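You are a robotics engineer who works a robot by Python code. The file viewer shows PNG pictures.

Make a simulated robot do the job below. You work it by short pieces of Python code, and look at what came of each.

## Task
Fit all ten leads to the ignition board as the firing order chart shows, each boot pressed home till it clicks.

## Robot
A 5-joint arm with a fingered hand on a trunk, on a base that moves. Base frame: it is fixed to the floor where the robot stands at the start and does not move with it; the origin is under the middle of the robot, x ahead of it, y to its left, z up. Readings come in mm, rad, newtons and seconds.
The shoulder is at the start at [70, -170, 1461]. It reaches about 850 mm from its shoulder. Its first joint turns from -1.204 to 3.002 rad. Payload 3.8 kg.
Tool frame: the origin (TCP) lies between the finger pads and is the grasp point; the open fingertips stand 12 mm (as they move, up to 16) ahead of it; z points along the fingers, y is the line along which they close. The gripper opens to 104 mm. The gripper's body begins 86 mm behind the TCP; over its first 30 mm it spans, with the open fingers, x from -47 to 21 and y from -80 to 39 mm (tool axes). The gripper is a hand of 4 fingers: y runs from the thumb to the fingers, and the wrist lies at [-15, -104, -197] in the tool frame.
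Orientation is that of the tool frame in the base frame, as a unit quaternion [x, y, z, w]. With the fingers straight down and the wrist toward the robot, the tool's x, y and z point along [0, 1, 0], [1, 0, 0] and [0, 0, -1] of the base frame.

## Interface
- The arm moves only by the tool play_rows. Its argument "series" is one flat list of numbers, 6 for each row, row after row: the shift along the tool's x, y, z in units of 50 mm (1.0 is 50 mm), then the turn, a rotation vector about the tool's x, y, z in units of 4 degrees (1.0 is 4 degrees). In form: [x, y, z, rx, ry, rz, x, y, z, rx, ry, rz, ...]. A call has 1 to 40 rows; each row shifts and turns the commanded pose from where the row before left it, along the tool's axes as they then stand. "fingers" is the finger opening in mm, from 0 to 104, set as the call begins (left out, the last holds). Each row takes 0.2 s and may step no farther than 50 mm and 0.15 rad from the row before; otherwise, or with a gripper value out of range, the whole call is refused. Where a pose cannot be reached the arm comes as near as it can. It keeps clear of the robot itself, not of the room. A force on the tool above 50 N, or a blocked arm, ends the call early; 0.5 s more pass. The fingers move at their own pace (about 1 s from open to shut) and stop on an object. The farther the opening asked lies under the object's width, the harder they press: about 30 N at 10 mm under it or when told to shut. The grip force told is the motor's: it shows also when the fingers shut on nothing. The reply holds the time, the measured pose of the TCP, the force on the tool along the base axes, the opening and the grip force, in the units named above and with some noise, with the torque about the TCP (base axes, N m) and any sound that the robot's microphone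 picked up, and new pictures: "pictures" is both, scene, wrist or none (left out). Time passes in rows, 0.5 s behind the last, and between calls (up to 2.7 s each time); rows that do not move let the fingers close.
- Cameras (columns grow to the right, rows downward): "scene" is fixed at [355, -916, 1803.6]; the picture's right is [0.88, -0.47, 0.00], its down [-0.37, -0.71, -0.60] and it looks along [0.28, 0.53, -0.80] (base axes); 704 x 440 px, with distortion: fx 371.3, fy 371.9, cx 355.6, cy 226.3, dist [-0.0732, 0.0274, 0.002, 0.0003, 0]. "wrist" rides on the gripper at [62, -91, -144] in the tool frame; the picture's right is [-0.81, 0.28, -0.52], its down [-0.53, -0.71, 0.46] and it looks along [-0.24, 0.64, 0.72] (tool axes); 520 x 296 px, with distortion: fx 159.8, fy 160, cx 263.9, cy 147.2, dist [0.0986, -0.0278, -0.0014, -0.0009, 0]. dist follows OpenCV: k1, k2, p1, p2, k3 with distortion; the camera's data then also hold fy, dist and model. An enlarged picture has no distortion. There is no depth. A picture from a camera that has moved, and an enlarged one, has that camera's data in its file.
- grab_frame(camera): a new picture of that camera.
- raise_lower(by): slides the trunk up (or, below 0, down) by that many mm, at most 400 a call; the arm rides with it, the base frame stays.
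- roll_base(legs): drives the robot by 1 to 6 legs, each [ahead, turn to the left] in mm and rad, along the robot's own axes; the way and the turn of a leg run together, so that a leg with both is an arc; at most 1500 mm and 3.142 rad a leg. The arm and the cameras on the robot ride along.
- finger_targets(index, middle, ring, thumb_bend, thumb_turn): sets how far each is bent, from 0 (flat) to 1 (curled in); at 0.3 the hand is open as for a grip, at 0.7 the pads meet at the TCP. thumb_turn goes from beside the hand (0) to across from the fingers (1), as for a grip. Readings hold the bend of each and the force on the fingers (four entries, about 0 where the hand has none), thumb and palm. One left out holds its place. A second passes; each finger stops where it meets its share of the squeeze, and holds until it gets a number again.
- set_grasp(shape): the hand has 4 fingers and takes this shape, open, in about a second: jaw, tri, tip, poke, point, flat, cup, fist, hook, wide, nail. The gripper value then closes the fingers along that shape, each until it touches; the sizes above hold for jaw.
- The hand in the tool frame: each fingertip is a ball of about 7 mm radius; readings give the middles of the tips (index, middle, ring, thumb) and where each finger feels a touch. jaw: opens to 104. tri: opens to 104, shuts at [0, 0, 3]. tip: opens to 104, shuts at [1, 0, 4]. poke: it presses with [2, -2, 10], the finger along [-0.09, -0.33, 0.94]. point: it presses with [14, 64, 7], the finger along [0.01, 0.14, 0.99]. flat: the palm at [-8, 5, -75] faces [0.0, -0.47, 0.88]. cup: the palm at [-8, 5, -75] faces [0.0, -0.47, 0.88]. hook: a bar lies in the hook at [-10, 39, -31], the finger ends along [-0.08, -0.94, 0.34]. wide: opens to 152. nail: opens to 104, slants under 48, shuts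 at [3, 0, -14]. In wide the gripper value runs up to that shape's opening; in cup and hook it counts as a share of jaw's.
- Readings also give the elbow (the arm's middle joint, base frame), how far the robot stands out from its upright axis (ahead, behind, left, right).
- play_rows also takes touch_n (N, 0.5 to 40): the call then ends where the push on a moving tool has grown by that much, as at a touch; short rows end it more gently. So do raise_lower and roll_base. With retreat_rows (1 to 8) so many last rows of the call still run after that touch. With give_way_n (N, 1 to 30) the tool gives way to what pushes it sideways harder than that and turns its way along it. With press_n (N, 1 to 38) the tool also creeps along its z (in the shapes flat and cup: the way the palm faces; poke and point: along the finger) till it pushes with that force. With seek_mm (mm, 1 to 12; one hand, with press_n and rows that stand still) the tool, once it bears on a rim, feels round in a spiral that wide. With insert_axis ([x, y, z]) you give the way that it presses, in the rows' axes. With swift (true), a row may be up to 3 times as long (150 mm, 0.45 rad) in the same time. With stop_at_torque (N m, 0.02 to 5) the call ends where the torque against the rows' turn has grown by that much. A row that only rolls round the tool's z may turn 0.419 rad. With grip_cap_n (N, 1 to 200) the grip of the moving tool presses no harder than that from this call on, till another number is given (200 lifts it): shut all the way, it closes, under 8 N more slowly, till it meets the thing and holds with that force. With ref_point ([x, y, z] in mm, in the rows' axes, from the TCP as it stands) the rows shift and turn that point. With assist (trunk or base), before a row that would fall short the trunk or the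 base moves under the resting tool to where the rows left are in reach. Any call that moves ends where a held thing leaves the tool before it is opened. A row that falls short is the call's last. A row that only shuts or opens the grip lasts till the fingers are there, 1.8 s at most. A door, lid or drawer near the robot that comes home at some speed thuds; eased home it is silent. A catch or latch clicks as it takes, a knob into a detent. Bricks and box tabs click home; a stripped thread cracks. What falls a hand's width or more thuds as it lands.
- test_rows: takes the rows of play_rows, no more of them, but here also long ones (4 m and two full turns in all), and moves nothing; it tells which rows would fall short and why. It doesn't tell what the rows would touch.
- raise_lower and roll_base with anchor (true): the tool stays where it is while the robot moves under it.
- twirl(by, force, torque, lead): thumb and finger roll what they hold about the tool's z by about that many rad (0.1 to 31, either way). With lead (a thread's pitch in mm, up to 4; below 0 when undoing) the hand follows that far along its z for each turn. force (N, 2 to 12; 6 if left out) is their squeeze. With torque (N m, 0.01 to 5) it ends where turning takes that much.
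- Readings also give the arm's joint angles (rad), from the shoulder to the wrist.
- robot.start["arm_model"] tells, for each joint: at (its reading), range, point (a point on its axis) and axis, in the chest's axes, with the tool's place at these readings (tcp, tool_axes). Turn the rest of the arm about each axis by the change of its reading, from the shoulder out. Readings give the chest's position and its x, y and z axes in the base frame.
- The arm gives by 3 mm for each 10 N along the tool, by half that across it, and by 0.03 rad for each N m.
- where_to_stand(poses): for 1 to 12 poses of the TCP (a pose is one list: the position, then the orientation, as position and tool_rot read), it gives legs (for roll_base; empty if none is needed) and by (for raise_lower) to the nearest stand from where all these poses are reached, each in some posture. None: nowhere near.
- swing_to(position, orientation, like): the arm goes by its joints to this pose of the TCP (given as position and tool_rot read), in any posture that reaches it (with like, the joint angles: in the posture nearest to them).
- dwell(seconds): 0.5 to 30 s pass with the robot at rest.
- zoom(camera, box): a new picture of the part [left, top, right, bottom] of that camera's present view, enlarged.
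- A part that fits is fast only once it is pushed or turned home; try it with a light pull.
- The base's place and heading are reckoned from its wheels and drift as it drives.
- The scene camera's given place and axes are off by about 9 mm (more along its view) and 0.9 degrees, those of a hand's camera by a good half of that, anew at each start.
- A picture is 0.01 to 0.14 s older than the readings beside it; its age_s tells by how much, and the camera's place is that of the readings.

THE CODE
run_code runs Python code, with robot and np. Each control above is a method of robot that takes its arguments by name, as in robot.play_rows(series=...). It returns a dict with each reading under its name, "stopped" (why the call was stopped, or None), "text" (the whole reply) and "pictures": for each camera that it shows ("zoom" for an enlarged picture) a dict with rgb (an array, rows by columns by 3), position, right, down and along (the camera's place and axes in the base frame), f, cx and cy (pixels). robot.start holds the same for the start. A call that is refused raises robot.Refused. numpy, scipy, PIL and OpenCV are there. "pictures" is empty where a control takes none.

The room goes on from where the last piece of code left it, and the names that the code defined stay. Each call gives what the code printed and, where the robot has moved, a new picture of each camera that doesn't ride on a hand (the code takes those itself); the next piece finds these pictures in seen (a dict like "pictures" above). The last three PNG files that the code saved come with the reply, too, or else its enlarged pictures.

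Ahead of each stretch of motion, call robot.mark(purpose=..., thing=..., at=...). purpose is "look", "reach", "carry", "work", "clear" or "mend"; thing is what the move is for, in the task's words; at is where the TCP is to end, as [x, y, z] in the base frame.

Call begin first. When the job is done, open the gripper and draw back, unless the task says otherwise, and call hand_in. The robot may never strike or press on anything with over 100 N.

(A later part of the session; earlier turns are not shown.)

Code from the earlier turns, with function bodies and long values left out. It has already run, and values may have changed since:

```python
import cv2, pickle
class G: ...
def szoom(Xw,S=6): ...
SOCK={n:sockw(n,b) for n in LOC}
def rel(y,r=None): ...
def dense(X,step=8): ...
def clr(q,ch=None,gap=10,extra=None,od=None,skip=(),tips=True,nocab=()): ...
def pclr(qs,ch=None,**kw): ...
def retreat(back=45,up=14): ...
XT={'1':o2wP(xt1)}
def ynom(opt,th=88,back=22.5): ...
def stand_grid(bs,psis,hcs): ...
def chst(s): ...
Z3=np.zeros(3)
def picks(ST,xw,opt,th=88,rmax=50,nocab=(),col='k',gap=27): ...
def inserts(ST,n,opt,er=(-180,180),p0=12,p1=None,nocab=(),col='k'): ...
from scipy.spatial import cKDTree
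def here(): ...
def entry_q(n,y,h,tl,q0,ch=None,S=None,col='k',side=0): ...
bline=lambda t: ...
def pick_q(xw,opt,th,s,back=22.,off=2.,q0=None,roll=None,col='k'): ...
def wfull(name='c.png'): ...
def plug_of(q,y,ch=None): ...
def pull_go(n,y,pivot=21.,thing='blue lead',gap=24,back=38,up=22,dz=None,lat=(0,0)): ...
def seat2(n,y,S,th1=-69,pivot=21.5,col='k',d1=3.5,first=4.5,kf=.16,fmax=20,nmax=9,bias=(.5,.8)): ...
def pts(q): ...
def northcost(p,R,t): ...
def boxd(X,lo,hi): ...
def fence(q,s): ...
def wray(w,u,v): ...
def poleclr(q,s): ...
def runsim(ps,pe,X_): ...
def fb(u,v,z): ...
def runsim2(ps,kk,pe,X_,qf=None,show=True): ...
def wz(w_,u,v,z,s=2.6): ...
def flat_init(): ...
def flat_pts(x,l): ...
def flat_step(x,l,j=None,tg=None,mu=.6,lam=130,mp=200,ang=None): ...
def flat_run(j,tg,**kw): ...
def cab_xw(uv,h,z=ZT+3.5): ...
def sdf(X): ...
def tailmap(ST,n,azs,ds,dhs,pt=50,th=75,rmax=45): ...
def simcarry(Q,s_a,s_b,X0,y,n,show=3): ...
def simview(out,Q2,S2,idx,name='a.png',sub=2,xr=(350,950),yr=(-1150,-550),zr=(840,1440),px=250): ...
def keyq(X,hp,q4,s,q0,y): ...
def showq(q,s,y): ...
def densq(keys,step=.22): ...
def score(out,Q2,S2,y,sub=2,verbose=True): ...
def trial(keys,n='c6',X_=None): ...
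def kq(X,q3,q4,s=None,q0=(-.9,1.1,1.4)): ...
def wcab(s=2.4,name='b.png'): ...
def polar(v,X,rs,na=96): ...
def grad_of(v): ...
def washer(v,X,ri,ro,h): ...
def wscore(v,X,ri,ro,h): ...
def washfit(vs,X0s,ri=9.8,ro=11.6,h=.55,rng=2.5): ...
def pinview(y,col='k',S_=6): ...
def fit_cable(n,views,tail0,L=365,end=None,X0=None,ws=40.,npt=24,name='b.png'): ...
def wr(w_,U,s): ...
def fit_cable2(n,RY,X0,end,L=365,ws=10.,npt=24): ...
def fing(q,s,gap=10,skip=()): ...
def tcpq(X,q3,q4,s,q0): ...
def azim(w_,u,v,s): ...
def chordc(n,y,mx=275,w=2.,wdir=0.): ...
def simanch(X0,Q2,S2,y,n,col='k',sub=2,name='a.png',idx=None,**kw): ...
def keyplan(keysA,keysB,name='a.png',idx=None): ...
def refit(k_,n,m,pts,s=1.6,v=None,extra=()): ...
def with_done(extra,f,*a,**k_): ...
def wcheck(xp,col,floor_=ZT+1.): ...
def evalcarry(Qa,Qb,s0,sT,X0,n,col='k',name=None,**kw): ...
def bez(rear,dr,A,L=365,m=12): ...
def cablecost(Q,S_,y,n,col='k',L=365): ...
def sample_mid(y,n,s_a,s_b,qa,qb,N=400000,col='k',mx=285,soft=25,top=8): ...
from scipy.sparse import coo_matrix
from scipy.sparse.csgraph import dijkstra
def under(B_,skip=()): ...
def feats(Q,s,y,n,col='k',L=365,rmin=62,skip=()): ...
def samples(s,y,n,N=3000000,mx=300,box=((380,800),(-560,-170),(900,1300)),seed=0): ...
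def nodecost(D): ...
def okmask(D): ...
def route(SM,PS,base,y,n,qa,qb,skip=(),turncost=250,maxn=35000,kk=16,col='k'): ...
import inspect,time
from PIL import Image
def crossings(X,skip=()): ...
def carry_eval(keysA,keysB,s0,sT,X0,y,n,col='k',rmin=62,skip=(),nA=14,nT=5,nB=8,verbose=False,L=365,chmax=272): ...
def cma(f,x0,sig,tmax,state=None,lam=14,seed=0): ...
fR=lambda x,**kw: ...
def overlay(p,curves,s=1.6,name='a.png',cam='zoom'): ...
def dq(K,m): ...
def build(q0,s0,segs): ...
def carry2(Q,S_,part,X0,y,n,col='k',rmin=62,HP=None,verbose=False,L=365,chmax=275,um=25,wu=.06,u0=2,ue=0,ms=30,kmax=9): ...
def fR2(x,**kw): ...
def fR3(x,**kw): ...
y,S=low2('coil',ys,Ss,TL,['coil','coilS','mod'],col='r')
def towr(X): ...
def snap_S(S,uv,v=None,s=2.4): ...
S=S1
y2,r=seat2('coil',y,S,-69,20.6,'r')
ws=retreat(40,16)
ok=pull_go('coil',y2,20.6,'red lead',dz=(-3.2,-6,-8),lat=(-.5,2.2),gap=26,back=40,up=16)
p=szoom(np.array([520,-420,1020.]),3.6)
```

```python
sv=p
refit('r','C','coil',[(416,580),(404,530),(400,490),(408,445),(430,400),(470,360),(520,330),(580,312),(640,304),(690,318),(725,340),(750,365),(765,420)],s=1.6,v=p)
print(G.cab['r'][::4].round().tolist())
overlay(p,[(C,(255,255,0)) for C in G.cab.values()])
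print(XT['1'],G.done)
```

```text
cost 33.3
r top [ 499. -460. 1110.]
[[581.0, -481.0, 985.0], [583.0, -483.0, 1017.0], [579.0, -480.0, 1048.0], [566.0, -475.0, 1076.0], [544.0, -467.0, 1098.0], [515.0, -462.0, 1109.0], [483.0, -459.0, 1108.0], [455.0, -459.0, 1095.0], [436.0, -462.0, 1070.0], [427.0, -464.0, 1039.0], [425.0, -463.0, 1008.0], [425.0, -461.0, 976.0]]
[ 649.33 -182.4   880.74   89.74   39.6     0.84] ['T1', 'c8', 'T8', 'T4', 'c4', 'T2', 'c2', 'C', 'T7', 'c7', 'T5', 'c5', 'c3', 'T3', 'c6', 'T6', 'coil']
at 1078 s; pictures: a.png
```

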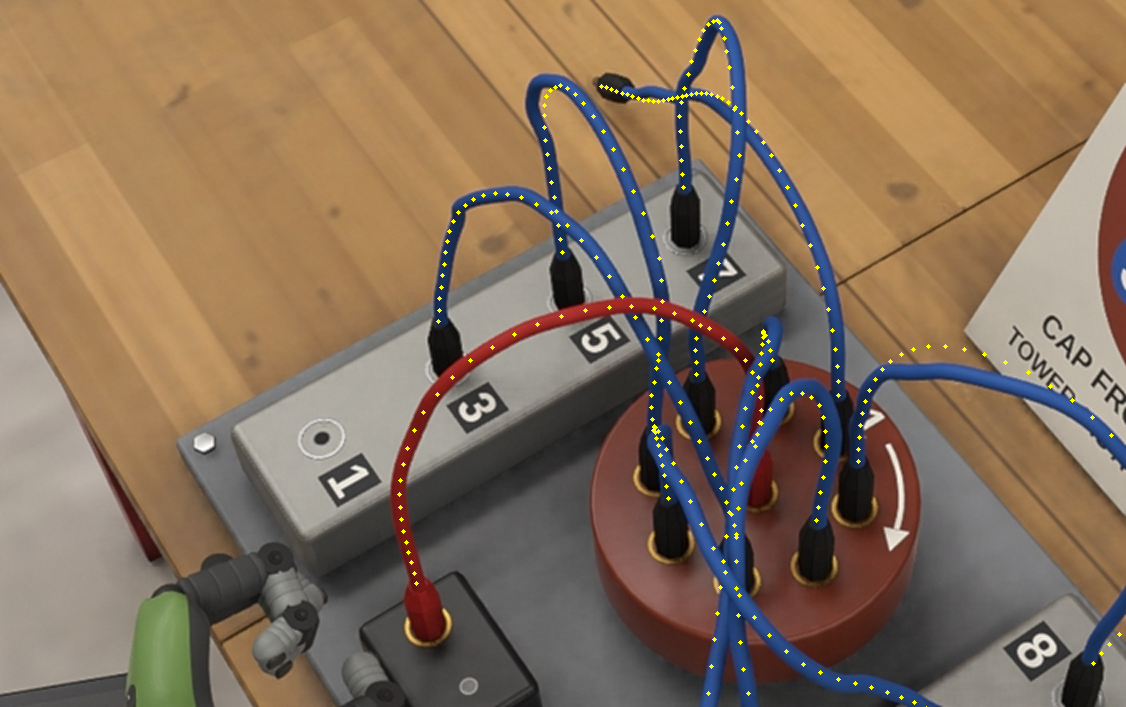

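```python
C1=G.cab.pop('1'); s0=here()
for t in (40,100,150):
    ST_=stand_grid([bline(t)+[7,0]],[20,28,36,44,50,56,62],[1478,1430])
    I_=inserts(ST_,'c1','B',p0=17,p1=21); P_=[picks(ST_,XT['1'],'B',th=th,rmax=60) for th in (70,)]
    for i,s in enumerate(ST_):
        print(t,s[2:].round(),'INS',[(o['q0'].round(2).tolist(),o['e'],o['hard'],o['soft']) for o in I_[i] if o['hard'][0]>-5],'PICK',[(o['q'].round(2).tolist(),o['roll'],o['hard'][0],o['soft'][0]) for o in P_[0][i]])
```

```text
40 [  20. 1478.] INS [([-0.84, 0.0, 1.83, 0.34, -1.39], -19, (12.0, 'idx1', 'bankL'), (56.3, 'idx1', '3'))] PICK []
40 [  20. 1430.] INS [([-0.92, 0.01, 2.04, 0.22, -1.39], -19, (12.0, 'idx1', 'bankL'), (56.4, 'idx1', '3'))] PICK []
40 [  28. 1478.] INS [([-0.91, 0.2, 1.81, 0.45, -1.26], -6, (12.0, 'idx1', 'bankL'), (62.7, 'idx0', '3'))] PICK []
40 [  28. 1430.] INS [([-1.01, 0.35, 1.99, 0.38, -1.2], -2, (12.0, 'idx1', 'bankL'), (63.9, 'idx0', '3'))] PICK []
40 [  36. 1478.] INS [([-0.98, 0.37, 1.73, 0.61, -1.18], 7, (12.0, 'idx1', 'bankL'), (62.7, 'th2', 'r'))] PICK []
40 [  36. 1430.] INS [] PICK []
40 [  44. 1478.] INS [([-1.04, 0.48, 1.64, 0.78, -1.14], 20, (11.9, 'idx1', 'bankL'), (46.8, 'palm3', 'r'))] PICK [([0.52, 0.3, 0.7, -1.59, 0.86], -47, 5.1, 80.2)]
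40 [  44. 1430.] INS [] PICK [([0.4, 0.32, 1.08, -1.8, 0.85], -43, 7.6, 35.4)]
40 [  50. 1478.] INS [] PICK [([0.24, 0.37, 1.11, -1.59, 0.92], -33, 13.3, 58.8)]
40 [  50. 1430.] INS [] PICK [([0.17, 0.41, 1.38, -1.74, 0.91], -29, 15.2, 19.6)]
40 [  56. 1478.] INS [] PICK [([0.04, 0.46, 1.33, -1.53, 1.01], -23, 18.3, 49.3)]
40 [  56. 1430.] INS [] PICK [([-0.04, 0.51, 1.56, -1.64, 1.01], -18, 20.5, 16.9)]
40 [  62. 1478.] INS [] PICK [([-0.14, 0.54, 1.45, -1.45, 1.14], -14, 22.4, 48.6)]
40 [  62. 1430.] INS [] PICK [([-0.23, 0.61, 1.67, -1.55, 1.16], -9, 24.8, 13.3)]
100 [  20. 1478.] INS [([-0.88, 0.33, 1.78, 0.45, -1.17], -11, (12.0, 'idx1', 'bankL'), (60.7, 'idx1', '3'))] PICK []
100 [  20. 1430.] INS [([-0.98, 0.54, 1.94, 0.44, -1.09], -5, (12.0, 'idx1', 'bankL'), (62.9, 'idx0', '3'))] PICK []
100 [  28. 1478.] INS [([-0.95, 0.5, 1.68, 0.65, -1.1], 2, (12.0, 'idx1', 'bankL'), (64.6, 'th0', '3'))] PICK []
100 [  28. 1430.] INS [([-1.06, 0.76, 1.8, 0.71, -1.04], 12, (11.9, 'idx1', 'bankL'), (50.8, 'palm3', 'r'))] PICK []
100 [  36. 1478.] INS [([-1.01, 0.59, 1.57, 0.85, -1.08], 15, (11.9, 'idx1', 'bankL'), (53.8, 'palm3', 'r'))] PICK []
100 [  36. 1430.] INS [] PICK [([0.57, 0.29, 0.76, -1.77, 0.76], -54, 1.3, 71.0)]
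100 [  44. 1478.] INS [([-1.06, 0.62, 1.45, 1.02, -1.09], 25, (11.9, 'idx1', 'bankL'), (33.5, 'palm3', 'r'))] PICK [([0.25, 0.38, 1.09, -1.57, 0.82], -35, 12.6, 75.9)]
100 [  44. 1430.] INS [] PICK [([0.17, 0.42, 1.38, -1.71, 0.81], -30, 14.8, 41.7)]
100 [  50. 1478.] INS [] PICK [([0.02, 0.47, 1.34, -1.48, 0.92], -23, 18.2, 66.0)]
100 [  50. 1430.] INS [] PICK [([-0.06, 0.52, 1.58, -1.58, 0.93], -17, 20.8, 39.5)]
100 [  56. 1478.] INS [] PICK [([-0.17, 0.56, 1.46, -1.39, 1.06], -14, 22.4, 60.6)]
100 [  56. 1430.] INS [] PICK [([-0.26, 0.63, 1.69, -1.47, 1.1], -9, 25.1, 35.2)]
100 [  62. 1478.] INS [] PICK [([-0.34, 0.64, 1.53, -1.31, 1.23], -8, 25.4, 58.5)]
100 [  62. 1430.] INS [] PICK [([-0.45, 0.74, 1.74, -1.39, 1.3], -3, 27.9, 39.7)]
150 [  20. 1478.] INS [([-0.89, 0.56, 1.66, 0.63, -1.04], -5, (12.0, 'idx1', 'bankL'), (63.0, 'idx0', '3'))] PICK []
150 [  20. 1430.] INS [([-1.0, 0.82, 1.76, 0.71, -0.97], 5, (12.0, 'idx1', 'bankL'), (59.8, 'th2', 'r'))] PICK []
150 [  28. 1478.] INS [([-0.96, 0.66, 1.53, 0.85, -1.02], 8, (12.0, 'idx1', 'bankL'), (60.4, 'th2', 'r'))] PICK []
150 [  28. 1430.] INS [] PICK []
150 [  36. 1478.] INS [([-1.02, 0.69, 1.4, 1.04, -1.04], 19, (11.9, 'idx1', 'bankL'), (44.9, 'palm3', 'r'))] PICK [([0.58, 0.34, 0.54, -1.51, 0.71], -51, 2.8, 93.6)]
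150 [  36. 1430.] INS [] PICK [([0.35, 0.37, 1.13, -1.74, 0.7], -41, 8.8, 71.9)]
150 [  44. 1478.] INS [([-1.05, 0.67, 1.27, 1.21, -1.07], 28, (11.9, 'idx1', 'bankL'), (29.0, 'palm3', 'r'))] PICK [([0.06, 0.46, 1.3, -1.45, 0.82], -24, 17.4, 78.9)]
150 [  44. 1430.] INS [] PICK [([-0.04, 0.52, 1.56, -1.54, 0.83], -18, 20.4, 59.1)]
150 [  50. 1478.] INS [] PICK [([-0.15, 0.56, 1.44, -1.33, 0.96], -15, 22.1, 73.2)]
150 [  50. 1430.] INS [] PICK [([-0.25, 0.64, 1.67, -1.41, 1.01], -9, 25.0, 53.5)]
150 [  56. 1478.] INS [] PICK [([-0.33, 0.64, 1.52, -1.25, 1.14], -9, 25.1, 70.6)]
150 [  56. 1430.] INS [] PICK [([-0.44, 0.75, 1.73, -1.32, 1.22], -3, 27.8, 53.9)]
150 [  62. 1478.] INS [] PICK [([-0.49, 0.72, 1.55, -1.18, 1.32], -5, 27.1, 71.0)]
150 [  62. 1430.] INS [] PICK [([-0.62, 0.85, 1.75, -1.26, 1.44], 0, 29.5, 55.1)]
at 1078 s; pictures: none, as the robot has not moved
```

```python
y1=ynom('B',70,21.5); print(y1)
HPall=np.vstack([dense(C,6)+[0,0,6] for C in G.cab.values()])
def und_vec(B_,A,HP,rmin=55,slope=1.5):
    gx=np.arange(300,900,5.); gy=np.arange(-800,-50,5.); XX,YY=np.meshgrid(gx,gy,indexing='ij'); H=np.full(XX.shape,800.)
    for c in HP: H=np.maximum(H,c[2]-slope*np.maximum(np.hypot(XX-c[0],YY-c[1])-7,0))
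    i=np.clip(((B_[...,0]-300)/5).round().astype(int),0,len(gx)-1); j=np.clip(((B_[...,1]+800)/5).round().astype(int),0,len(gy)-1); u=H[i,j]-B_[...,2]; u[np.linalg.norm(B_[...,:2]-A[:2],axis=-1)<rmin]=-150; return u.max(1)
t0=time.time(); SM1={}
for ps in (52.,36.):
    s=np.r_[s0[:2],ps,1478.]; Qs=samples(s,y1,'T1',N=4500000,mx=305,box=((380,760),(-470,-170),(1060,1330)))
    Ds=[cablecost(Qs[i:i+20000],np.repeat(s[None],len(Qs[i:i+20000]),0),y1,'T1') for i in range(0,len(Qs),20000)]; D={k_:np.concatenate([d[k_] for d in Ds]) for k_ in Ds[0]}
    rear=D['plug']-40*D['dirn']; A=SOCK['T1']+[0,0,40]; D['under']=und_vec(bez(rear,-D['dirn'],A,365,m=24),A,HPall); D['rear']=rear; D['az']=np.degrees(np.arctan2(rear[:,1]-A[1],rear[:,0]-A[0]))
    m=(D['hand']>5)&(D['soft']>15)&(D['hard']>15)&(D['chord']+40*(1-D['c'])<310); SM1[ps]=(Qs[m],{k_:v_[m] for k_,v_ in D.items()}); print(ps,len(Qs),m.sum(),time.time()-t0)
for ps,(Qs,D) in SM1.items():
    for az in range(70,160,10):
        m=np.where((np.abs(D['az']-az)<5)&(D['c']>.3))[0]
        for lo_,hi_ in ((-2,-.7),(-.7,.7),(.7,2)):
            mm=m[(Qs[m,3]>lo_)&(Qs[m,3]<=hi_)]
            if len(mm): j=mm[np.argmin(D['under'][mm])]; print(ps,az,len(mm),Qs[j].round(2).tolist(),D['rear'][j].round(),D['dirn'][j].round(1),'und %.0f ch %.0f soft %.0f'%(D['under'][j],D['chord'][j],D['soft'][j]))
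```

```text
[ 22.7   -1.5   -3.15 -70.     0.     0.  ]
52.0 52737 16856 23.812846899032593
36.0 125483 43849 66.6435775756836
52.0 70 901 [-1.04, 1.72, 2.16, -1.31, 1.87] [ 701. -312. 1110.] [-0.2  0.7 -0.7] und -133 ch 219 soft 25
52.0 70 322 [-0.82, 1.48, 1.93, -0.64, 1.46] [ 724. -261. 1073.] [-0.5  0.6 -0.5] und -82 ch 252 soft 55
52.0 70 743 [-0.86, 1.27, 0.84, 1.56, 2.62] [ 648. -422. 1137.] [-0.   0.6  0.8] und -150 ch 163 soft 40
52.0 80 919 [-0.84, 1.55, 2.38, -1.69, 1.9] [ 667. -306. 1171.] [ 0.1  0.8 -0.6] und -114 ch 255 soft 58
52.0 80 259 [-1.05, 1.83, 1.99, -0.63, 1.97] [ 683. -241. 1065.] [-0.6  0.7 -0.4] und -65 ch 254 soft 59
52.0 80 614 [-0.8, 1.21, 0.9, 1.49, 2.67] [ 643. -396. 1122.] [0.  0.6 0.8] und -150 ch 159 soft 21
52.0 90 720 [-0.74, 1.31, 2.33, -1.34, 1.42] [ 644. -267. 1119.] [-0.3  0.7 -0.6] und -81 ch 248 soft 58
52.0 90 222 [-0.85, 1.41, 2.11, -0.69, 1.35] [ 646. -237. 1064.] [-0.7  0.6 -0.5] und -51 ch 252 soft 58
52.0 90 511 [-0.9, 1.36, 0.86, 1.81, 2.89] [ 628. -415. 1196.] [0.1 0.6 0.8] und -150 ch 219 soft 47
52.0 100 504 [-0.87, 1.34, 2.33, -1.08, 1.04] [ 607. -262. 1087.] [-0.6  0.4 -0.7] und -58 ch 238 soft 40
52.0 100 133 [-0.94, 1.56, 2.18, -0.57, 1.34] [ 601. -213. 1071.] [-0.8  0.4 -0.4] und -12 ch 278 soft 64
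52.0 100 409 [-0.8, 1.21, 0.8, 1.77, 2.38] [ 621. -425. 1154.] [-0.2  0.4  0.9] und -150 ch 176 soft 25
52.0 110 148 [-0.52, 0.86, 2.4, -1.85, 1.19] [ 579. -303. 1104.] [-0.   0.7 -0.7] und -55 ch 214 soft 31
52.0 110 60 [-0.98, 1.47, 2.28, -0.63, 0.94] [ 558. -225. 1065.] [-0.8  0.1 -0.5] und 2 ch 272 soft 60
52.0 110 309 [-0.98, 1.42, 0.96, 1.91, 2.89] [ 599. -410. 1218.] [0.2 0.6 0.8] und -150 ch 244 soft 50
52.0 120 6 [-0.52, 0.62, 2.38, -1.85, 0.4] [ 522. -302. 1066.] [-0.6  0.4 -0.7] und -16 ch 218 soft 31
52.0 120 1 [-1.05, 1.53, 1.84, 0.59, 1.78] [ 504. -227. 1081.] [-0.8  0.3  0.5] und 64 ch 293 soft 29
52.0 120 171 [-0.91, 1.28, 0.75, 1.84, 2.24] [ 617. -458. 1167.] [-0.4  0.4  0.8] und -150 ch 183 soft 47
52.0 130 92 [-0.96, 1.34, 0.98, 1.87, 1.8] [ 584. -417. 1174.] [-0.6  0.   0.8] und -150 ch 202 soft 44
52.0 140 29 [-1.01, 1.31, 0.92, 1.79, 1.9] [ 584. -444. 1151.] [-0.6  0.2  0.8] und -150 ch 174 soft 28
52.0 150 35 [-1.04, 1.3, 0.95, 1.88, 1.22] [ 569. -447. 1149.] [-0.9 -0.1  0.4] und -150 ch 176 soft 27
36.0 70 1464 [-0.85, 1.94, 2.23, -0.92, 1.99] [ 686. -317. 1163.] [-0.3  0.8 -0.5] und -150 ch 246 soft 49
36.0 70 1099 [-0.69, 1.59, 2.08, -0.57, 1.87] [ 698. -314. 1146.] [-0.3  0.9 -0.2] und -138 ch 239 soft 47
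36.0 70 487 [-0.49, 1.18, 0.99, 1.57, 2.12] [ 636. -452. 1180.] [-0.5  0.3  0.8] und -150 ch 196 soft 26
36.0 80 1326 [-0.39, 1.0, 2.38, -1.63, 1.4] [ 636. -380. 1157.] [ 0.3  0.9 -0.4] und -150 ch 197 soft 22
36.0 80 1178 [-0.74, 1.65, 2.13, -0.49, 1.54] [ 667. -301. 1138.] [-0.6  0.7 -0.4] und -123 ch 236 soft 32
36.0 80 536 [-0.95, 1.66, 1.29, 1.07, 2.37] [ 636. -429. 1137.] [-0.3  0.7  0.6] und -150 ch 160 soft 30
36.0 90 1011 [-0.82, 1.54, 2.37, -1.34, 2.51] [ 634. -378. 1145.] [0.4 0.9 0. ] und -150 ch 187 soft 20
36.0 90 1237 [-0.63, 1.38, 2.27, -0.62, 1.09] [ 643. -277. 1155.] [-0.6  0.6 -0.5] und -102 ch 262 soft 58
36.0 90 596 [-0.59, 1.43, 1.07, 1.77, 1.56] [ 626. -450. 1242.] [-0.9  0.   0.3] und -150 ch 258 soft 64
36.0 100 738 [-0.61, 1.14, 2.36, -0.72, 0.85] [ 606. -268. 1144.] [-0.6  0.7 -0.5] und -73 ch 262 soft 59
36.0 100 1419 [-0.84, 1.75, 2.26, -0.5, 1.34] [ 605. -282. 1129.] [-0.8  0.5 -0.5] und -76 ch 242 soft 39
36.0 100 694 [-1.02, 1.9, 0.99, 1.87, 2.47] [ 622. -461. 1278.] [-0.4  0.5  0.8] und -150 ch 294 soft 64
36.0 110 360 [-0.19, 0.49, 2.35, -1.77, 0.63] [ 577. -299. 1107.] [-0.1  0.8 -0.5] und -44 ch 220 soft 38
36.0 110 1534 [-0.86, 1.6, 2.28, -0.38, 1.06] [ 568. -278. 1114.] [-0.8  0.3 -0.5] und -46 ch 243 soft 28
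36.0 110 790 [-0.97, 1.79, 1.04, 1.74, 2.82] [ 620. -458. 1256.] [-0.   0.7  0.7] und -150 ch 272 soft 64
36.0 120 92 [-0.23, 0.37, 2.4, -1.84, 0.09] [ 534. -297. 1094.] [-0.5  0.6 -0.6] und -33 ch 228 soft 42
36.0 120 1456 [-0.82, 1.08, 2.37, -0.69, 0.35] [ 545. -307. 1090.] [-0.7  0.3 -0.7] und -38 ch 215 soft 20
36.0 120 970 [-1.01, 1.8, 1.32, 1.4, 1.84] [ 591. -411. 1179.] [-0.8  0.2  0.6] und -150 ch 207 soft 47
36.0 130 5 [-0.8, 0.57, 2.4, -0.76, -0.05] [ 490. -290. 1060.] [-0.6  0.4 -0.7] und -11 ch 242 soft 38
36.0 130 905 [-0.92, 0.67, 1.91, 0.68, -0.49] [ 471. -292. 1085.] [-0.3  0.4 -0.9] und -25 ch 261 soft 19
36.0 130 1003 [-1.01, 1.82, 1.08, 1.71, 1.78] [ 615. -462. 1224.] [-0.8  0.1  0.6] und -150 ch 239 soft 64
36.0 140 81 [-1.06, 0.94, 2.04, 0.5, -0.28] [ 446. -302. 1077.] [-0.6  0.2 -0.8] und -15 ch 266 soft 24
36.0 140 944 [-0.78, 1.46, 1.25, 1.58, 2.4] [ 577. -429. 1211.] [-0.3  0.3  0.9] und -150 ch 236 soft 64
36.0 150 2 [-0.97, 1.48, 2.4, -1.64, -1.36] [ 616. -469. 1164.] [ 0.2 -0.9  0.4] und 1 ch 179 soft 23
36.0 150 773 [-0.54, 1.19, 1.11, 1.91, 1.6] [ 565. -446. 1216.] [-0.9 -0.1  0.4] und -150 ch 240 soft 32
at 1078 s; pictures: none, as the robot has not moved
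```

```python
for ps in (42,44,46,48):
    s=np.r_[s0[:2],ps,1480.]
    for th in (62,70,78):
        o=picks(s[None],XT['1'],'B',th=th,rmax=70,gap=24)[0]; print(ps,th,[(a['q'].round(2).tolist(),a['roll'],a['hard'],a['soft'][0]) for a in o])
    print('   INS',[(o['q0'].round(2).tolist(),o['q'].round(2).tolist(),o['e'],o['hard'],o['soft']) for o in inserts(s[None],'c1','B',p0=15,p1=21)[0]])
s44=np.r_[s0[:2],45,1480.]; t0=time.time()
Qs=samples(s44,y1,'T1',N=12000000,mx=310,box=((380,760),(-430,-170),(900,1300)))
Ds=[cablecost(Qs[i:i+20000],np.repeat(s44[None],len(Qs[i:i+20000]),0),y1,'T1') for i in range(0,len(Qs),20000)]; D={k_:np.concatenate([d[k_] for d in Ds]) for k_ in Ds[0]}
rear=D['plug']-40*D['dirn']; A=SOCK['T1']+[0,0,40]; D['under']=und_vec(bez(rear,-D['dirn'],A,365,m=24),A,HPall); D['rear']=rear
m=(D['hand']>5)&(D['soft']>12)&(D['hard']>10)&(D['chord']+40*(1-D['c'])<325)&(D['c']>-.2); Q45,D45=Qs[m],{k_:v_[m] for k_,v_ in D.items()}; print(len(Qs),m.sum(),time.time()-t0)
```

```text
42 62 [([0.34, 0.28, 1.03, -1.55, 0.92], -39, (11.6, 'idx2', 'table'), 56.8)]
42 70 []
42 78 []
   INS [([-1.01, 0.44, 1.63, 0.78, -1.18], [-0.95, 0.36, 1.56, 0.69, -1.13], 16, (11.9, 'idx1', 'bankL'), (55.4, 'palm3', 'r'))]
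44 62 [([0.27, 0.31, 1.13, -1.53, 0.93], -35, (13.5, 'idx1', 'table'), 51.9)]
44 70 [([0.52, 0.29, 0.68, -1.58, 0.86], -48, (5.5, 'idx2', 'table'), 82.4)]
44 78 []
   INS [([-1.02, 0.46, 1.6, 0.82, -1.17], [-0.96, 0.38, 1.54, 0.73, -1.12], 19, (11.9, 'idx1', 'bankL'), (49.4, 'palm3', 'r'))]
46 62 [([0.2, 0.33, 1.21, -1.51, 0.95], -31, (15.2, 'idx1', 'table'), 48.2)]
46 70 [([0.41, 0.32, 0.87, -1.6, 0.88], -42, (8.6, 'idx2', 'table'), 70.3)]
46 78 []
   INS [([-1.03, 0.47, 1.58, 0.86, -1.17], [-0.97, 0.39, 1.52, 0.77, -1.12], 22, (11.9, 'idx1', 'bankL'), (43.7, 'palm3', 'r'))]
48 62 [([0.14, 0.36, 1.28, -1.48, 0.97], -27, (16.8, 'idx1', 'table'), 45.3)]
48 70 [([0.32, 0.34, 1.0, -1.6, 0.89], -38, (11.4, 'idx2', 'table'), 63.8)]
48 78 []
   INS [([-1.05, 0.49, 1.55, 0.9, -1.17], [-0.98, 0.41, 1.49, 0.8, -1.11], 25, (11.9, 'idx1', 'bankL'), (38.2, 'palm3', 'r'))]
538157 137666 172.51572561264038
at 1078 s; pictures: none, as the robot has not moved
```

```python
s46=np.r_[s0[:2],46,1480.]; y1=ynom('B',68,21.5)
qP,yy,ro=pick_q(XT['1'],'B',68,s46,back=21.5); print(qP.round(2),ro,clr(qP,chst(s46),24,od=Z3))
qI,e=entry_q('c1',y1,24,0,[-1.03,.47,1.58,.86,-1.17],ch=chst(s46),S=SOCK['c1']); print(qI.round(2),e)
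def route1(Qs,D,qa,qb,s,y,cost,kk=18,dmax=46):
    wq=np.array([70,70,60,45,30.]); Q=np.vstack([Qs,qa,qb]); c=np.r_[cost,1,1]; pl=np.vstack([D['plug'],plug_of(qa,y,chst(s))[:3],plug_of(qb,y,chst(s))[:3]])
    F=np.c_[Q*wq,pl*.45]; d,j=cKDTree(F).query(F,kk+1); i=np.repeat(np.arange(len(F)),kk); d=d[:,1:].ravel(); j=j[:,1:].ravel(); m=d<dmax
    dist,pred=dijkstra(coo_matrix((d[m]*(c[i[m]]+c[j[m]])/2,(i[m],j[m])),shape=(len(F),)*2).tocsr(),directed=False,indices=len(F)-2,return_predecessors=True); print('cost',dist[-1])
    path=[len(F)-1]
    while path[-1]!=len(F)-2: path.append(pred[path[-1]])
    return path[::-1],Q
D=D45; near=np.linalg.norm(D['rear'][:,:2]-SOCK['c1'][:2],axis=1)<35
cost=1+np.where(near,0,np.maximum(D['under']+45,0)**2/300)+np.maximum(35-D['soft'],0)/8+np.maximum(35-D['hard'],0)/8+np.maximum(D['chord']+40*(1-D['c'])-290,0)/8+np.maximum(.3-D['c'],0)*3+np.maximum(20-D['hand'],0)/8
path,Qall=route1(Q45,D,qP,qI,s44,y1,cost)
for j in path[1:-1]: print(Qall[j].round(2).tolist(),D['rear'][j].round(),D['dirn'][j].round(1),'und %.0f ch %.0f c %.1f soft %.0f cost %.1f'%(D['under'][j],D['chord'][j],D['c'][j],D['soft'][j],cost[j]))
```

```text
[ 0.35  0.32  0.96 -1.59  0.9 ] -39.73475049765052 ((8.5, 'idx2', 'table'), (64.4, 'fore3', '5'))
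[-1.12  0.6   1.71  0.74 -1.07] 34.08151557833576
cost 1777.6765197447635
[0.37, 0.32, 0.99, -1.49, 0.34] [ 677. -218.  915.] [-0.4  0.7 -0.6] und 28 ch 272 c 0.8 soft 61 cost 21.1
[0.35, 0.34, 1.03, -1.46, 0.01] [ 693. -224.  922.] [-0.7  0.5 -0.5] und -14 ch 268 c 0.5 soft 58 cost 5.8
[0.37, 0.34, 1.06, -1.59, -0.11] [ 684. -233.  941.] [-0.8  0.4 -0.5] und -22 ch 253 c 0.4 soft 61 cost 2.8
[0.32, 0.38, 1.17, -1.63, -0.24] [ 691. -250.  959.] [-0.8  0.3 -0.5] und -38 ch 236 c 0.3 soft 53 cost 1.3
[0.24, 0.38, 1.37, -1.66, -0.19] [ 686. -243.  978.] [-0.8  0.3 -0.6] und -44 ch 240 c 0.3 soft 50 cost 1.1
[0.16, 0.42, 1.47, -1.65, 0.04] [ 682. -258.  983.] [-0.6  0.5 -0.6] und -41 ch 225 c 0.5 soft 44 cost 1.1
[0.14, 0.4, 1.55, -1.67, 0.12] [ 669. -243.  991.] [-0.6  0.5 -0.6] und -41 ch 237 c 0.6 soft 51 cost 1.1
[0.04, 0.41, 1.67, -1.55, -0.02] [ 663. -241.  987.] [-0.6  0.4 -0.7] und -42 ch 237 c 0.5 soft 43 cost 1.0
[0.02, 0.42, 1.76, -1.59, -0.11] [ 665. -239. 1011.] [-0.7  0.3 -0.7] und -42 ch 241 c 0.3 soft 40 cost 1.0
[-0.04, 0.43, 1.88, -1.58, -0.06] [ 650. -234. 1024.] [-0.6  0.4 -0.7] und -41 ch 246 c 0.4 soft 38 cost 1.0
[-0.09, 0.47, 1.95, -1.56, 0.0] [ 648. -242. 1036.] [-0.6  0.4 -0.7] und -45 ch 240 c 0.4 soft 36 cost 1.0
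[-0.13, 0.48, 2.06, -1.6, 0.06] [ 635. -241. 1058.] [-0.6  0.4 -0.7] und -49 ch 246 c 0.4 soft 38 cost 1.0
[-0.18, 0.5, 2.14, -1.64, 0.1] [ 616. -252. 1066.] [-0.6  0.4 -0.7] und -51 ch 238 c 0.4 soft 44 cost 1.0
[-0.26, 0.58, 2.21, -1.64, 0.17] [ 613. -275. 1077.] [-0.5  0.4 -0.7] und -53 ch 221 c 0.4 soft 35 cost 1.0
[-0.36, 0.6, 2.24, -1.47, 0.2] [ 600. -270. 1066.] [-0.5  0.4 -0.7] und -34 ch 223 c 0.4 soft 31 cost 1.9
[-0.37, 0.58, 2.3, -1.53, 0.08] [ 586. -268. 1076.] [-0.6  0.3 -0.7] und -39 ch 230 c 0.4 soft 30 cost 1.7
[-0.41, 0.56, 2.35, -1.59, 0.23] [ 560. -276. 1074.] [-0.6  0.4 -0.7] und -23 ch 228 c 0.5 soft 37 cost 2.7
[-0.4, 0.52, 2.35, -1.68, 0.06] [ 545. -285. 1068.] [-0.6  0.3 -0.7] und -21 ch 223 c 0.5 soft 37 cost 3.0
[-0.51, 0.51, 2.39, -1.58, -0.01] [ 523. -290. 1058.] [-0.7  0.2 -0.7] und -12 ch 225 c 0.5 soft 35 cost 4.6
[-0.51, 0.43, 2.38, -1.63, -0.21] [ 500. -295. 1045.] [-0.8  0.1 -0.6] und 0 ch 228 c 0.5 soft 32 cost 8.2
[-0.57, 0.41, 2.38, -1.63, -0.26] [ 476. -308. 1035.] [-0.8  0.  -0.6] und 8 ch 230 c 0.6 soft 39 cost 10.3
[-0.63, 0.4, 2.36, -1.57, -0.12] [ 460. -320. 1018.] [-0.8  0.1 -0.6] und 32 ch 230 c 0.8 soft 39 cost 20.9
[-0.67, 0.42, 2.4, -1.6, -0.07] [ 448. -331. 1025.] [-0.8  0.2 -0.6] und 27 ch 233 c 0.8 soft 35 cost 1.0
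[-0.72, 0.39, 2.37, -1.44, -0.02] [ 438. -321. 1010.] [-0.8  0.2 -0.6] und 37 ch 245 c 0.9 soft 43 cost 1.0
[-0.84, 0.42, 2.39, -1.19, -0.14] [ 431. -314. 1009.] [-0.8  0.1 -0.6] und 34 ch 255 c 0.8 soft 61 cost 1.0
[-0.85, 0.42, 2.3, -1.08, 0.11] [ 430. -316.  985.] [-0.8  0.4 -0.5] und 54 ch 253 c 0.9 soft 46 cost 1.1
[-0.87, 0.51, 2.32, -1.06, 0.19] [ 440. -325.  993.] [-0.7  0.4 -0.6] und 48 ch 239 c 0.9 soft 35 cost 1.0
[-0.95, 0.54, 2.35, -0.93, 0.34] [ 426. -317. 1002.] [-0.7  0.5 -0.5] und 41 ch 256 c 1.0 soft 47 cost 1.0
[-1.0, 0.57, 2.31, -0.8, 0.58] [ 416. -322.  992.] [-0.7  0.6 -0.4] und 56 ch 261 c 1.0 soft 41 cost 1.0
[-1.01, 0.58, 2.25, -0.69, 0.63] [ 414. -323.  982.] [-0.7  0.7 -0.3] und 66 ch 261 c 1.0 soft 37 cost 1.0
[-1.02, 0.6, 2.18, -0.51, 0.51] [ 423. -321.  974.] [-0.7  0.6 -0.3] und 76 ch 256 c 1.0 soft 36 cost 1.0
[-1.01, 0.54, 2.09, -0.4, 0.53] [ 418. -321.  955.] [-0.7  0.7 -0.3] und 91 ch 262 c 1.0 soft 33 cost 2.9
[-1.05, 0.54, 2.01, -0.19, 0.76] [ 399. -331.  946.] [-0.6  0.8 -0.1] und 97 ch 272 c 0.9 soft 36 cost 3.1
[-1.06, 0.56, 1.85, 0.17, 0.68] [ 402. -338.  944.] [-0.7  0.7 -0.1] und 105 ch 266 c 0.9 soft 29 cost 4.3
[-1.05, 0.53, 1.73, 0.46, 0.87] [ 392. -334.  955.] [-0.6  0.8  0.2] und 104 ch 275 c 0.8 soft 31 cost 2.1
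[-1.05, 0.54, 1.71, 0.64, 0.85] [ 393. -323.  981.] [-0.7  0.7  0.2] und 99 ch 279 c 0.9 soft 28 cost 1.8
[-1.01, 0.46, 1.57, 0.85, 0.72] [ 386. -331.  976.] [-0.7  0.7  0.2] und 95 ch 281 c 0.9 soft 40 cost 1.0
[-1.04, 0.52, 1.56, 0.97, 0.52] [ 386. -344.  995.] [-0.8  0.6  0. ] und 75 ch 274 c 1.0 soft 35 cost 1.0
[-1.01, 0.44, 1.56, 1.06, 0.14] [ 388. -327. 1010.] [-0.7  0.6 -0.3] und 49 ch 281 c 1.0 soft 52 cost 1.0
[-1.01, 0.48, 1.58, 1.15, -0.09] [ 398. -325. 1036.] [-0.7  0.6 -0.5] und 19 ch 278 c 0.9 soft 44 cost 1.0
[-1.06, 0.48, 1.63, 1.09, -0.24] [ 390. -328. 1039.] [-0.6  0.5 -0.6] und 13 ch 284 c 0.8 soft 56 cost 1.1
[-1.05, 0.47, 1.63, 1.08, -0.55] [ 396. -330. 1040.] [-0.4  0.5 -0.8] und -1 ch 278 c 0.6 soft 57 cost 1.4
[-1.03, 0.52, 1.62, 1.04, -0.71] [ 415. -330. 1037.] [-0.3  0.4 -0.9] und -8 ch 262 c 0.5 soft 38 cost 1.0
[-1.05, 0.5, 1.67, 0.91, -1.02] [ 416. -328. 1030.] [-0.   0.2 -1. ] und -2 ch 261 c 0.2 soft 44 cost 1.6
at 1078 s; pictures: none, as the robot has not moved
```

```python
gx=np.arange(300,900,5.); gy=np.arange(-800,-50,5.); XX,YY=np.meshgrid(gx,gy,indexing='ij'); HM=np.full(XX.shape,800.)
for c in HPall: HM=np.maximum(HM,c[2]-1.5*np.maximum(np.hypot(XX-c[0],YY-c[1])-7,0))
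def feats1(Qs,s,y):
    Ds=[cablecost(Qs[i:i+20000],np.repeat(s[None],len(Qs[i:i+20000]),0),y,'T1') for i in range(0,len(Qs),20000)]; D={k_:np.concatenate([d[k_] for d in Ds]) for k_ in Ds[0]}
    rear=D['plug']-40*D['dirn']; A=SOCK['T1']+[0,0,40]; B_=bez(rear,-D['dirn'],A,365,m=24)
    i=np.clip(((B_[...,0]-300)/5).round().astype(int),0,len(gx)-1); j=np.clip(((B_[...,1]+800)/5).round().astype(int),0,len(gy)-1); u=HM[i,j]-B_[...,2]; u[np.linalg.norm(B_[...,:2]-A[:2],axis=-1)<55]=-150; D['under']=u.max(1); D['rear']=rear
    near=(np.linalg.norm(rear[:,:2]-SOCK['c1'][:2],axis=1)<35)&(D['dirn'][:,2]<-.8)
    D['cost']=1+np.where(near|(rear[:,0]>660),0,np.maximum(D['under']+45,0)**2/300)+np.maximum(35-D['soft'],0)/8+np.maximum(35-D['hard'],0)/8+np.maximum(D['chord']+40*(1-D['c'])-290,0)/8+np.maximum(.3-D['c'],0)*3+np.maximum(20-D['hand'],0)/8
    D['ok']=(D['hand']>5)&(D['soft']>12)&(D['hard']>10)&(D['chord']+40*(1-D['c'])<325)&(D['c']>-.2); return D
mkS=lambda ps:np.r_[s0[:2],ps,1480.]
t0=time.time(); s30=mkS(30)
Qs=samples(s30,y1,'T1',N=6000000,mx=310,box=((380,740),(-470,-190),(1010,1300))); D=feats1(Qs,s30,y1); m=D['ok']; Q30,D30=Qs[m],{k_:v_[m] for k_,v_ in D.items()}; print(len(Qs),m.sum(),time.time()-t0)
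Qc=Q30; tot=D30['cost'].copy()
for ps in (50,43,36):
    D=feats1(Qc,mkS(ps),y1); m=D['ok']; tot=(tot+D['cost'])[m]; Qc=Qc[m]; print(ps,len(Qc),time.time()-t0)
Da,Db=feats1(Qc,mkS(50),y1),feats1(Qc,s30,y1); dd=np.linalg.norm((Qc-qP)*[70,70,60,45,30],axis=1)
for j in np.argsort(tot*10+dd*.5)[:25]: print(Qc[j].round(2).tolist(),Da['rear'][j].round(),Db['rear'][j].round(),'tot %.1f'%tot[j],'c %.1f %.1f'%(Da['c'][j],Db['c'][j]),'soft %.0f'%Db['soft'][j])
```

```text
252205 92806 82.46376657485962
50 6143 108.21374011039734
43 5339 109.80217623710632
36 4879 111.16769361495972
[0.42, 0.5, 1.14, -1.84, 0.73] [ 721. -226. 1018.] [ 692. -438. 1018.] tot 4.0 c 0.7 0.8 soft 36
[0.53, 0.5, 0.87, -1.89, 0.77] [ 709. -241. 1012.] [ 675. -448. 1012.] tot 4.0 c 0.7 0.8 soft 38
[0.54, 0.53, 0.82, -1.86, 0.92] [ 724. -258. 1011.] [ 684. -469. 1011.] tot 4.0 c 0.7 0.8 soft 45
[0.37, 0.56, 1.2, -1.87, 1.0] [ 730. -251. 1029.] [ 692. -465. 1029.] tot 4.0 c 0.8 0.7 soft 42
[0.37, 0.53, 1.21, -1.84, 1.42] [ 734. -224. 1019.] [ 705. -440. 1019.] tot 4.0 c 0.8 1.0 soft 39
[0.39, 0.57, 1.28, -1.9, 0.82] [ 742. -242. 1059.] [ 706. -460. 1059.] tot 4.0 c 0.6 0.4 soft 45
[0.61, 0.56, 0.82, -1.91, 1.03] [ 742. -250. 1041.] [ 704. -467. 1041.] tot 4.0 c 0.7 0.6 soft 64
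[0.41, 0.5, 1.15, -1.89, 1.57] [ 727. -217. 1015.] [ 701. -431. 1015.] tot 4.0 c 0.8 1.0 soft 38
[0.59, 0.51, 0.76, -1.91, 0.5] [ 710. -256. 1022.] [ 671. -462. 1022.] tot 4.0 c 0.6 0.5 soft 48
[0.35, 0.49, 1.31, -1.86, 0.57] [ 708. -216. 1027.] [ 684. -424. 1027.] tot 4.2 c 0.6 0.7 soft 33
[0.63, 0.53, 0.82, -1.89, 0.88] [ 741. -228. 1043.] [ 711. -446. 1043.] tot 4.3 c 0.7 0.6 soft 64
[0.24, 0.58, 1.4, -1.74, 0.75] [ 739. -252. 1033.] [ 700. -469. 1033.] tot 4.0 c 0.7 0.5 soft 41
[0.34, 0.51, 1.24, -1.78, 1.01] [ 727. -223. 1012.] [ 699. -437. 1012.] tot 4.6 c 0.8 0.9 soft 32
[0.26, 0.56, 1.39, -1.78, 0.76] [ 726. -246. 1028.] [ 690. -458. 1028.] tot 4.1 c 0.7 0.6 soft 37
[0.32, 0.49, 1.36, -1.87, 0.94] [ 705. -211. 1027.] [ 682. -418. 1027.] tot 4.3 c 0.8 0.9 soft 33
[0.32, 0.53, 1.27, -1.79, 1.1] [ 728. -232. 1014.] [ 697. -446. 1014.] tot 4.5 c 0.8 0.9 soft 34
[0.5, 0.5, 0.99, -1.84, 1.41] [ 738. -214. 1015.] [ 713. -432. 1015.] tot 4.6 c 0.8 1.0 soft 48
[0.64, 0.48, 0.77, -1.91, 0.71] [ 715. -215. 1030.] [ 691. -425. 1030.] tot 4.3 c 0.7 0.7 soft 57
[0.66, 0.52, 0.61, -1.87, 0.6] [ 712. -258. 1021.] [ 673. -465. 1021.] tot 4.0 c 0.6 0.6 soft 53
[0.25, 0.59, 1.47, -1.79, 0.82] [ 741. -239. 1054.] [ 707. -456. 1054.] tot 4.0 c 0.7 0.5 soft 42
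[0.53, 0.48, 0.95, -1.82, 0.45] [ 727. -218. 1019.] [ 701. -432. 1019.] tot 4.7 c 0.6 0.5 soft 46
[0.25, 0.56, 1.39, -1.89, 1.29] [ 716. -250. 1027.] [ 679. -459. 1027.] tot 4.1 c 0.8 0.9 soft 38
[0.28, 0.58, 1.42, -1.81, 1.52] [ 745. -228. 1043.] [ 714. -448. 1043.] tot 4.0 c 0.8 0.9 soft 41
[0.4, 0.59, 1.25, -1.84, 1.34] [ 765. -236. 1055.] [ 730. -462. 1055.] tot 4.4 c 0.8 0.8 soft 49
[0.29, 0.58, 1.45, -1.82, 1.18] [ 745. -228. 1057.] [ 714. -448. 1057.] tot 4.1 c 0.8 0.7 soft 42
at 1078 s; pictures: none, as the robot has not moved
```

```python
s50=mkS(50); qP,yy,ro=pick_q(XT['1'],'B',68,s50,back=21.5); print(qP.round(2),ro,clr(qP,chst(s50),24,od=Z3))
qI,e=entry_q('c1',y1,24,0,[-.95,.3,1.8,.5,-1.2],ch=chst(s30),S=SOCK['c1']); print(qI.round(2),e)
qI2,e=entry_q('c1',y1,70,6,qI,ch=chst(s30),S=SOCK['c1']); print(qI2.round(2),e)
# cost-to-go from every sample at 30 deg
wq=np.array([70,70,60,45,30.]); Qall=np.vstack([Q30,qI2]); c=np.r_[D30['cost'],1]; pl=np.vstack([D30['plug'],plug_of(qI2,y1,chst(s30))[:3]]); F=np.c_[Qall*wq,pl*.45]; tr=cKDTree(F); d,j=tr.query(F,19); i=np.repeat(np.arange(len(F)),18); d=d[:,1:].ravel(); j=j[:,1:].ravel(); m=d<46
dist,pred=dijkstra(coo_matrix((d[m]*(c[i[m]]+c[j[m]])/2,(i[m],j[m])),shape=(len(F),)*2).tocsr(),directed=False,indices=len(F)-1,return_predecessors=True)
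ic=tr.query(np.c_[Qc*wq,Db['plug']*.45])[1]; dP=np.linalg.norm(np.c_[(Qc-qP)*wq,(Da['plug']-XT['1'][:3])*.45],axis=1); sc=dist[ic]+dP*1.2+tot*25
for j in np.argsort(sc)[:8]: print(Qc[j].round(2).tolist(),Da['rear'][j].round(),Db['rear'][j].round(),'tot %.1f togo %.0f dP %.0f'%(tot[j],dist[ic[j]],dP[j]))
j=ic[np.argmin(sc)]
while j!=len(F)-1:
    D=D30; print(Qall[j].round(2).tolist(),D['rear'][j].round(),D['dirn'][j].round(1),'und %.0f ch %.0f c %.1f soft %.0f cost %.1f'%(D['under'][j],D['chord'][j],D['c'][j],D['soft'][j],D['cost'][j])); j=pred[j]
```

```text
[ 0.2   0.37  1.16 -1.56  0.94] -31.509751980787993 ((12.7, 'idx1', 'table'), (57.8, 'fore3', '5'))
[-0.97  0.31  1.9   0.35 -1.15] 2.530323841912777
[-1.06  0.46  1.98  0.47 -1.17] 12.635243553322386
[0.02, 0.67, 1.72, -1.49, 1.19] [ 749. -228. 1057.] [ 718. -449. 1057.] tot 4.0 togo 481 dP 97
[0.42, 0.5, 1.14, -1.84, 0.73] [ 721. -226. 1018.] [ 692. -438. 1018.] tot 4.0 togo 523 dP 62
[0.23, 0.55, 1.48, -1.77, 1.0] [ 725. -222. 1035.] [ 697. -435. 1035.] tot 4.4 togo 500 dP 74
[-0.01, 0.68, 1.8, -1.52, 0.86] [ 737. -234. 1070.] [ 704. -451. 1070.] tot 4.1 togo 483 dP 96
[0.26, 0.56, 1.39, -1.78, 0.76] [ 726. -246. 1028.] [ 690. -458. 1028.] tot 4.1 togo 516 dP 69
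[0.32, 0.49, 1.36, -1.87, 0.94] [ 705. -211. 1027.] [ 682. -418. 1027.] tot 4.3 togo 519 dP 64
[0.35, 0.49, 1.31, -1.86, 0.57] [ 708. -216. 1027.] [ 684. -424. 1027.] tot 4.2 togo 523 dP 62
[0.25, 0.59, 1.47, -1.79, 0.82] [ 741. -239. 1054.] [ 707. -456. 1054.] tot 4.0 togo 506 dP 83
[0.02, 0.67, 1.72, -1.49, 1.19] [ 718. -449. 1057.] [ 0.5  0.7 -0.4] und -60 ch 119 c 0.7 soft 35 cost 1.0
[0.01, 0.65, 1.78, -1.46, 1.11] [ 719. -429. 1066.] [ 0.5  0.8 -0.4] und -90 ch 131 c 0.7 soft 36 cost 1.0
[-0.03, 0.7, 1.83, -1.38, 1.17] [ 729. -428. 1082.] [ 0.5  0.8 -0.3] und -86 ch 149 c 0.7 soft 45 cost 1.0
[-0.09, 0.74, 1.91, -1.34, 1.11] [ 721. -422. 1098.] [ 0.4  0.8 -0.4] und -103 ch 157 c 0.6 soft 49 cost 1.0
[-0.15, 0.83, 1.94, -1.2, 1.19] [ 734. -423. 1114.] [ 0.3  0.9 -0.3] und -84 ch 176 c 0.5 soft 59 cost 1.0
[-0.19, 0.84, 1.95, -1.05, 1.38] [ 738. -401. 1118.] [ 0.4  0.9 -0.1] und -100 ch 189 c 0.7 soft 56 cost 1.0
[-0.28, 0.96, 2.03, -0.93, 1.3] [ 728. -388. 1142.] [ 0.1  1.  -0.2] und -125 ch 207 c 0.5 soft 54 cost 1.0
[-0.35, 1.08, 2.01, -0.7, 1.43] [ 734. -376. 1157.] [ 0.   1.  -0.1] und -126 ch 226 c 0.5 soft 64 cost 1.0
[-0.44, 1.21, 2.04, -0.61, 1.63] [ 718. -365. 1162.] [-0.1  1.  -0. ] und -140 ch 228 c 0.6 soft 58 cost 1.0
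[-0.46, 1.24, 2.02, -0.48, 1.59] [ 715. -354. 1164.] [-0.2  1.  -0. ] und -135 ch 234 c 0.5 soft 57 cost 1.0
[-0.49, 1.28, 1.98, -0.26, 1.46] [ 706. -343. 1162.] [-0.4  0.9 -0.1] und -150 ch 235 c 0.4 soft 48 cost 1.0
[-0.5, 1.28, 1.97, -0.1, 1.4] [ 690. -323. 1167.] [-0.5  0.9 -0.1] und -137 ch 246 c 0.4 soft 47 cost 1.0
[-0.54, 1.31, 2.02, -0.12, 1.13] [ 675. -318. 1165.] [-0.6  0.7 -0.3] und -140 ch 244 c 0.2 soft 36 cost 1.2
[-0.56, 1.3, 2.02, 0.03, 1.11] [ 652. -303. 1165.] [-0.7  0.7 -0.3] und -121 ch 251 c 0.3 soft 42 cost 1.0
[-0.61, 1.29, 2.09, -0.04, 0.96] [ 627. -295. 1157.] [-0.7  0.6 -0.4] und -99 ch 250 c 0.3 soft 47 cost 1.0
[-0.64, 1.26, 2.1, 0.04, 0.82] [ 608. -287. 1155.] [-0.7  0.5 -0.4] und -86 ch 255 c 0.3 soft 45 cost 1.0
[-0.64, 1.18, 2.12, 0.01, 0.58] [ 604. -286. 1151.] [-0.7  0.5 -0.6] und -86 ch 253 c 0.2 soft 39 cost 1.2
[-0.67, 1.14, 2.12, 0.1, 0.51] [ 581. -279. 1147.] [-0.7  0.5 -0.6] und -69 ch 258 c 0.3 soft 34 cost 1.1
[-0.7, 1.13, 2.12, 0.17, 0.44] [ 567. -280. 1143.] [-0.7  0.4 -0.6] und -56 ch 259 c 0.3 soft 31 cost 1.5
[-0.74, 1.12, 2.11, 0.24, 0.41] [ 549. -280. 1139.] [-0.7  0.4 -0.6] und -42 ch 261 c 0.4 soft 35 cost 1.1
[-0.79, 1.07, 2.11, 0.26, 0.22] [ 534. -287. 1126.] [-0.6  0.4 -0.7] und -38 ch 252 c 0.4 soft 32 cost 1.6
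[-0.81, 0.94, 2.13, 0.27, 0.19] [ 514. -281. 1124.] [-0.6  0.5 -0.6] und -28 ch 264 c 0.5 soft 41 cost 2.0
[-0.85, 0.92, 2.07, 0.41, 0.12] [ 500. -292. 1116.] [-0.6  0.5 -0.6] und -32 ch 258 c 0.5 soft 28 cost 2.5
[-0.92, 0.9, 2.11, 0.38, -0.05] [ 477. -298. 1108.] [-0.6  0.4 -0.7] und -34 ch 263 c 0.5 soft 37 cost 1.4
[-0.94, 0.9, 2.05, 0.48, -0.07] [ 469. -311. 1099.] [-0.6  0.4 -0.7] und -33 ch 254 c 0.5 soft 26 cost 2.7
[-0.97, 0.82, 2.03, 0.57, -0.27] [ 456. -313. 1105.] [-0.4  0.4 -0.8] und -34 ch 264 c 0.4 soft 35 cost 1.5
[-0.98, 0.75, 1.96, 0.69, -0.42] [ 446. -329. 1096.] [-0.3  0.4 -0.8] und -38 ch 258 c 0.4 soft 37 cost 1.0
[-1.02, 0.68, 1.92, 0.71, -0.6] [ 431. -343. 1084.] [-0.2  0.4 -0.9] und -35 ch 256 c 0.3 soft 49 cost 1.0
[-0.98, 0.58, 1.84, 0.74, -0.45] [ 430. -351. 1058.] [-0.3  0.5 -0.8] und -31 ch 244 c 0.5 soft 48 cost 1.0
[-1.03, 0.54, 1.88, 0.65, -0.64] [ 413. -359. 1046.] [-0.2  0.4 -0.9] und -24 ch 250 c 0.4 soft 60 cost 1.0
[-1.04, 0.49, 1.97, 0.49, -0.79] [ 415. -347. 1050.] [-0.1  0.3 -1. ] und -19 ch 256 c 0.3 soft 64 cost 1.1
at 1078 s; pictures: none, as the robot has not moved
```

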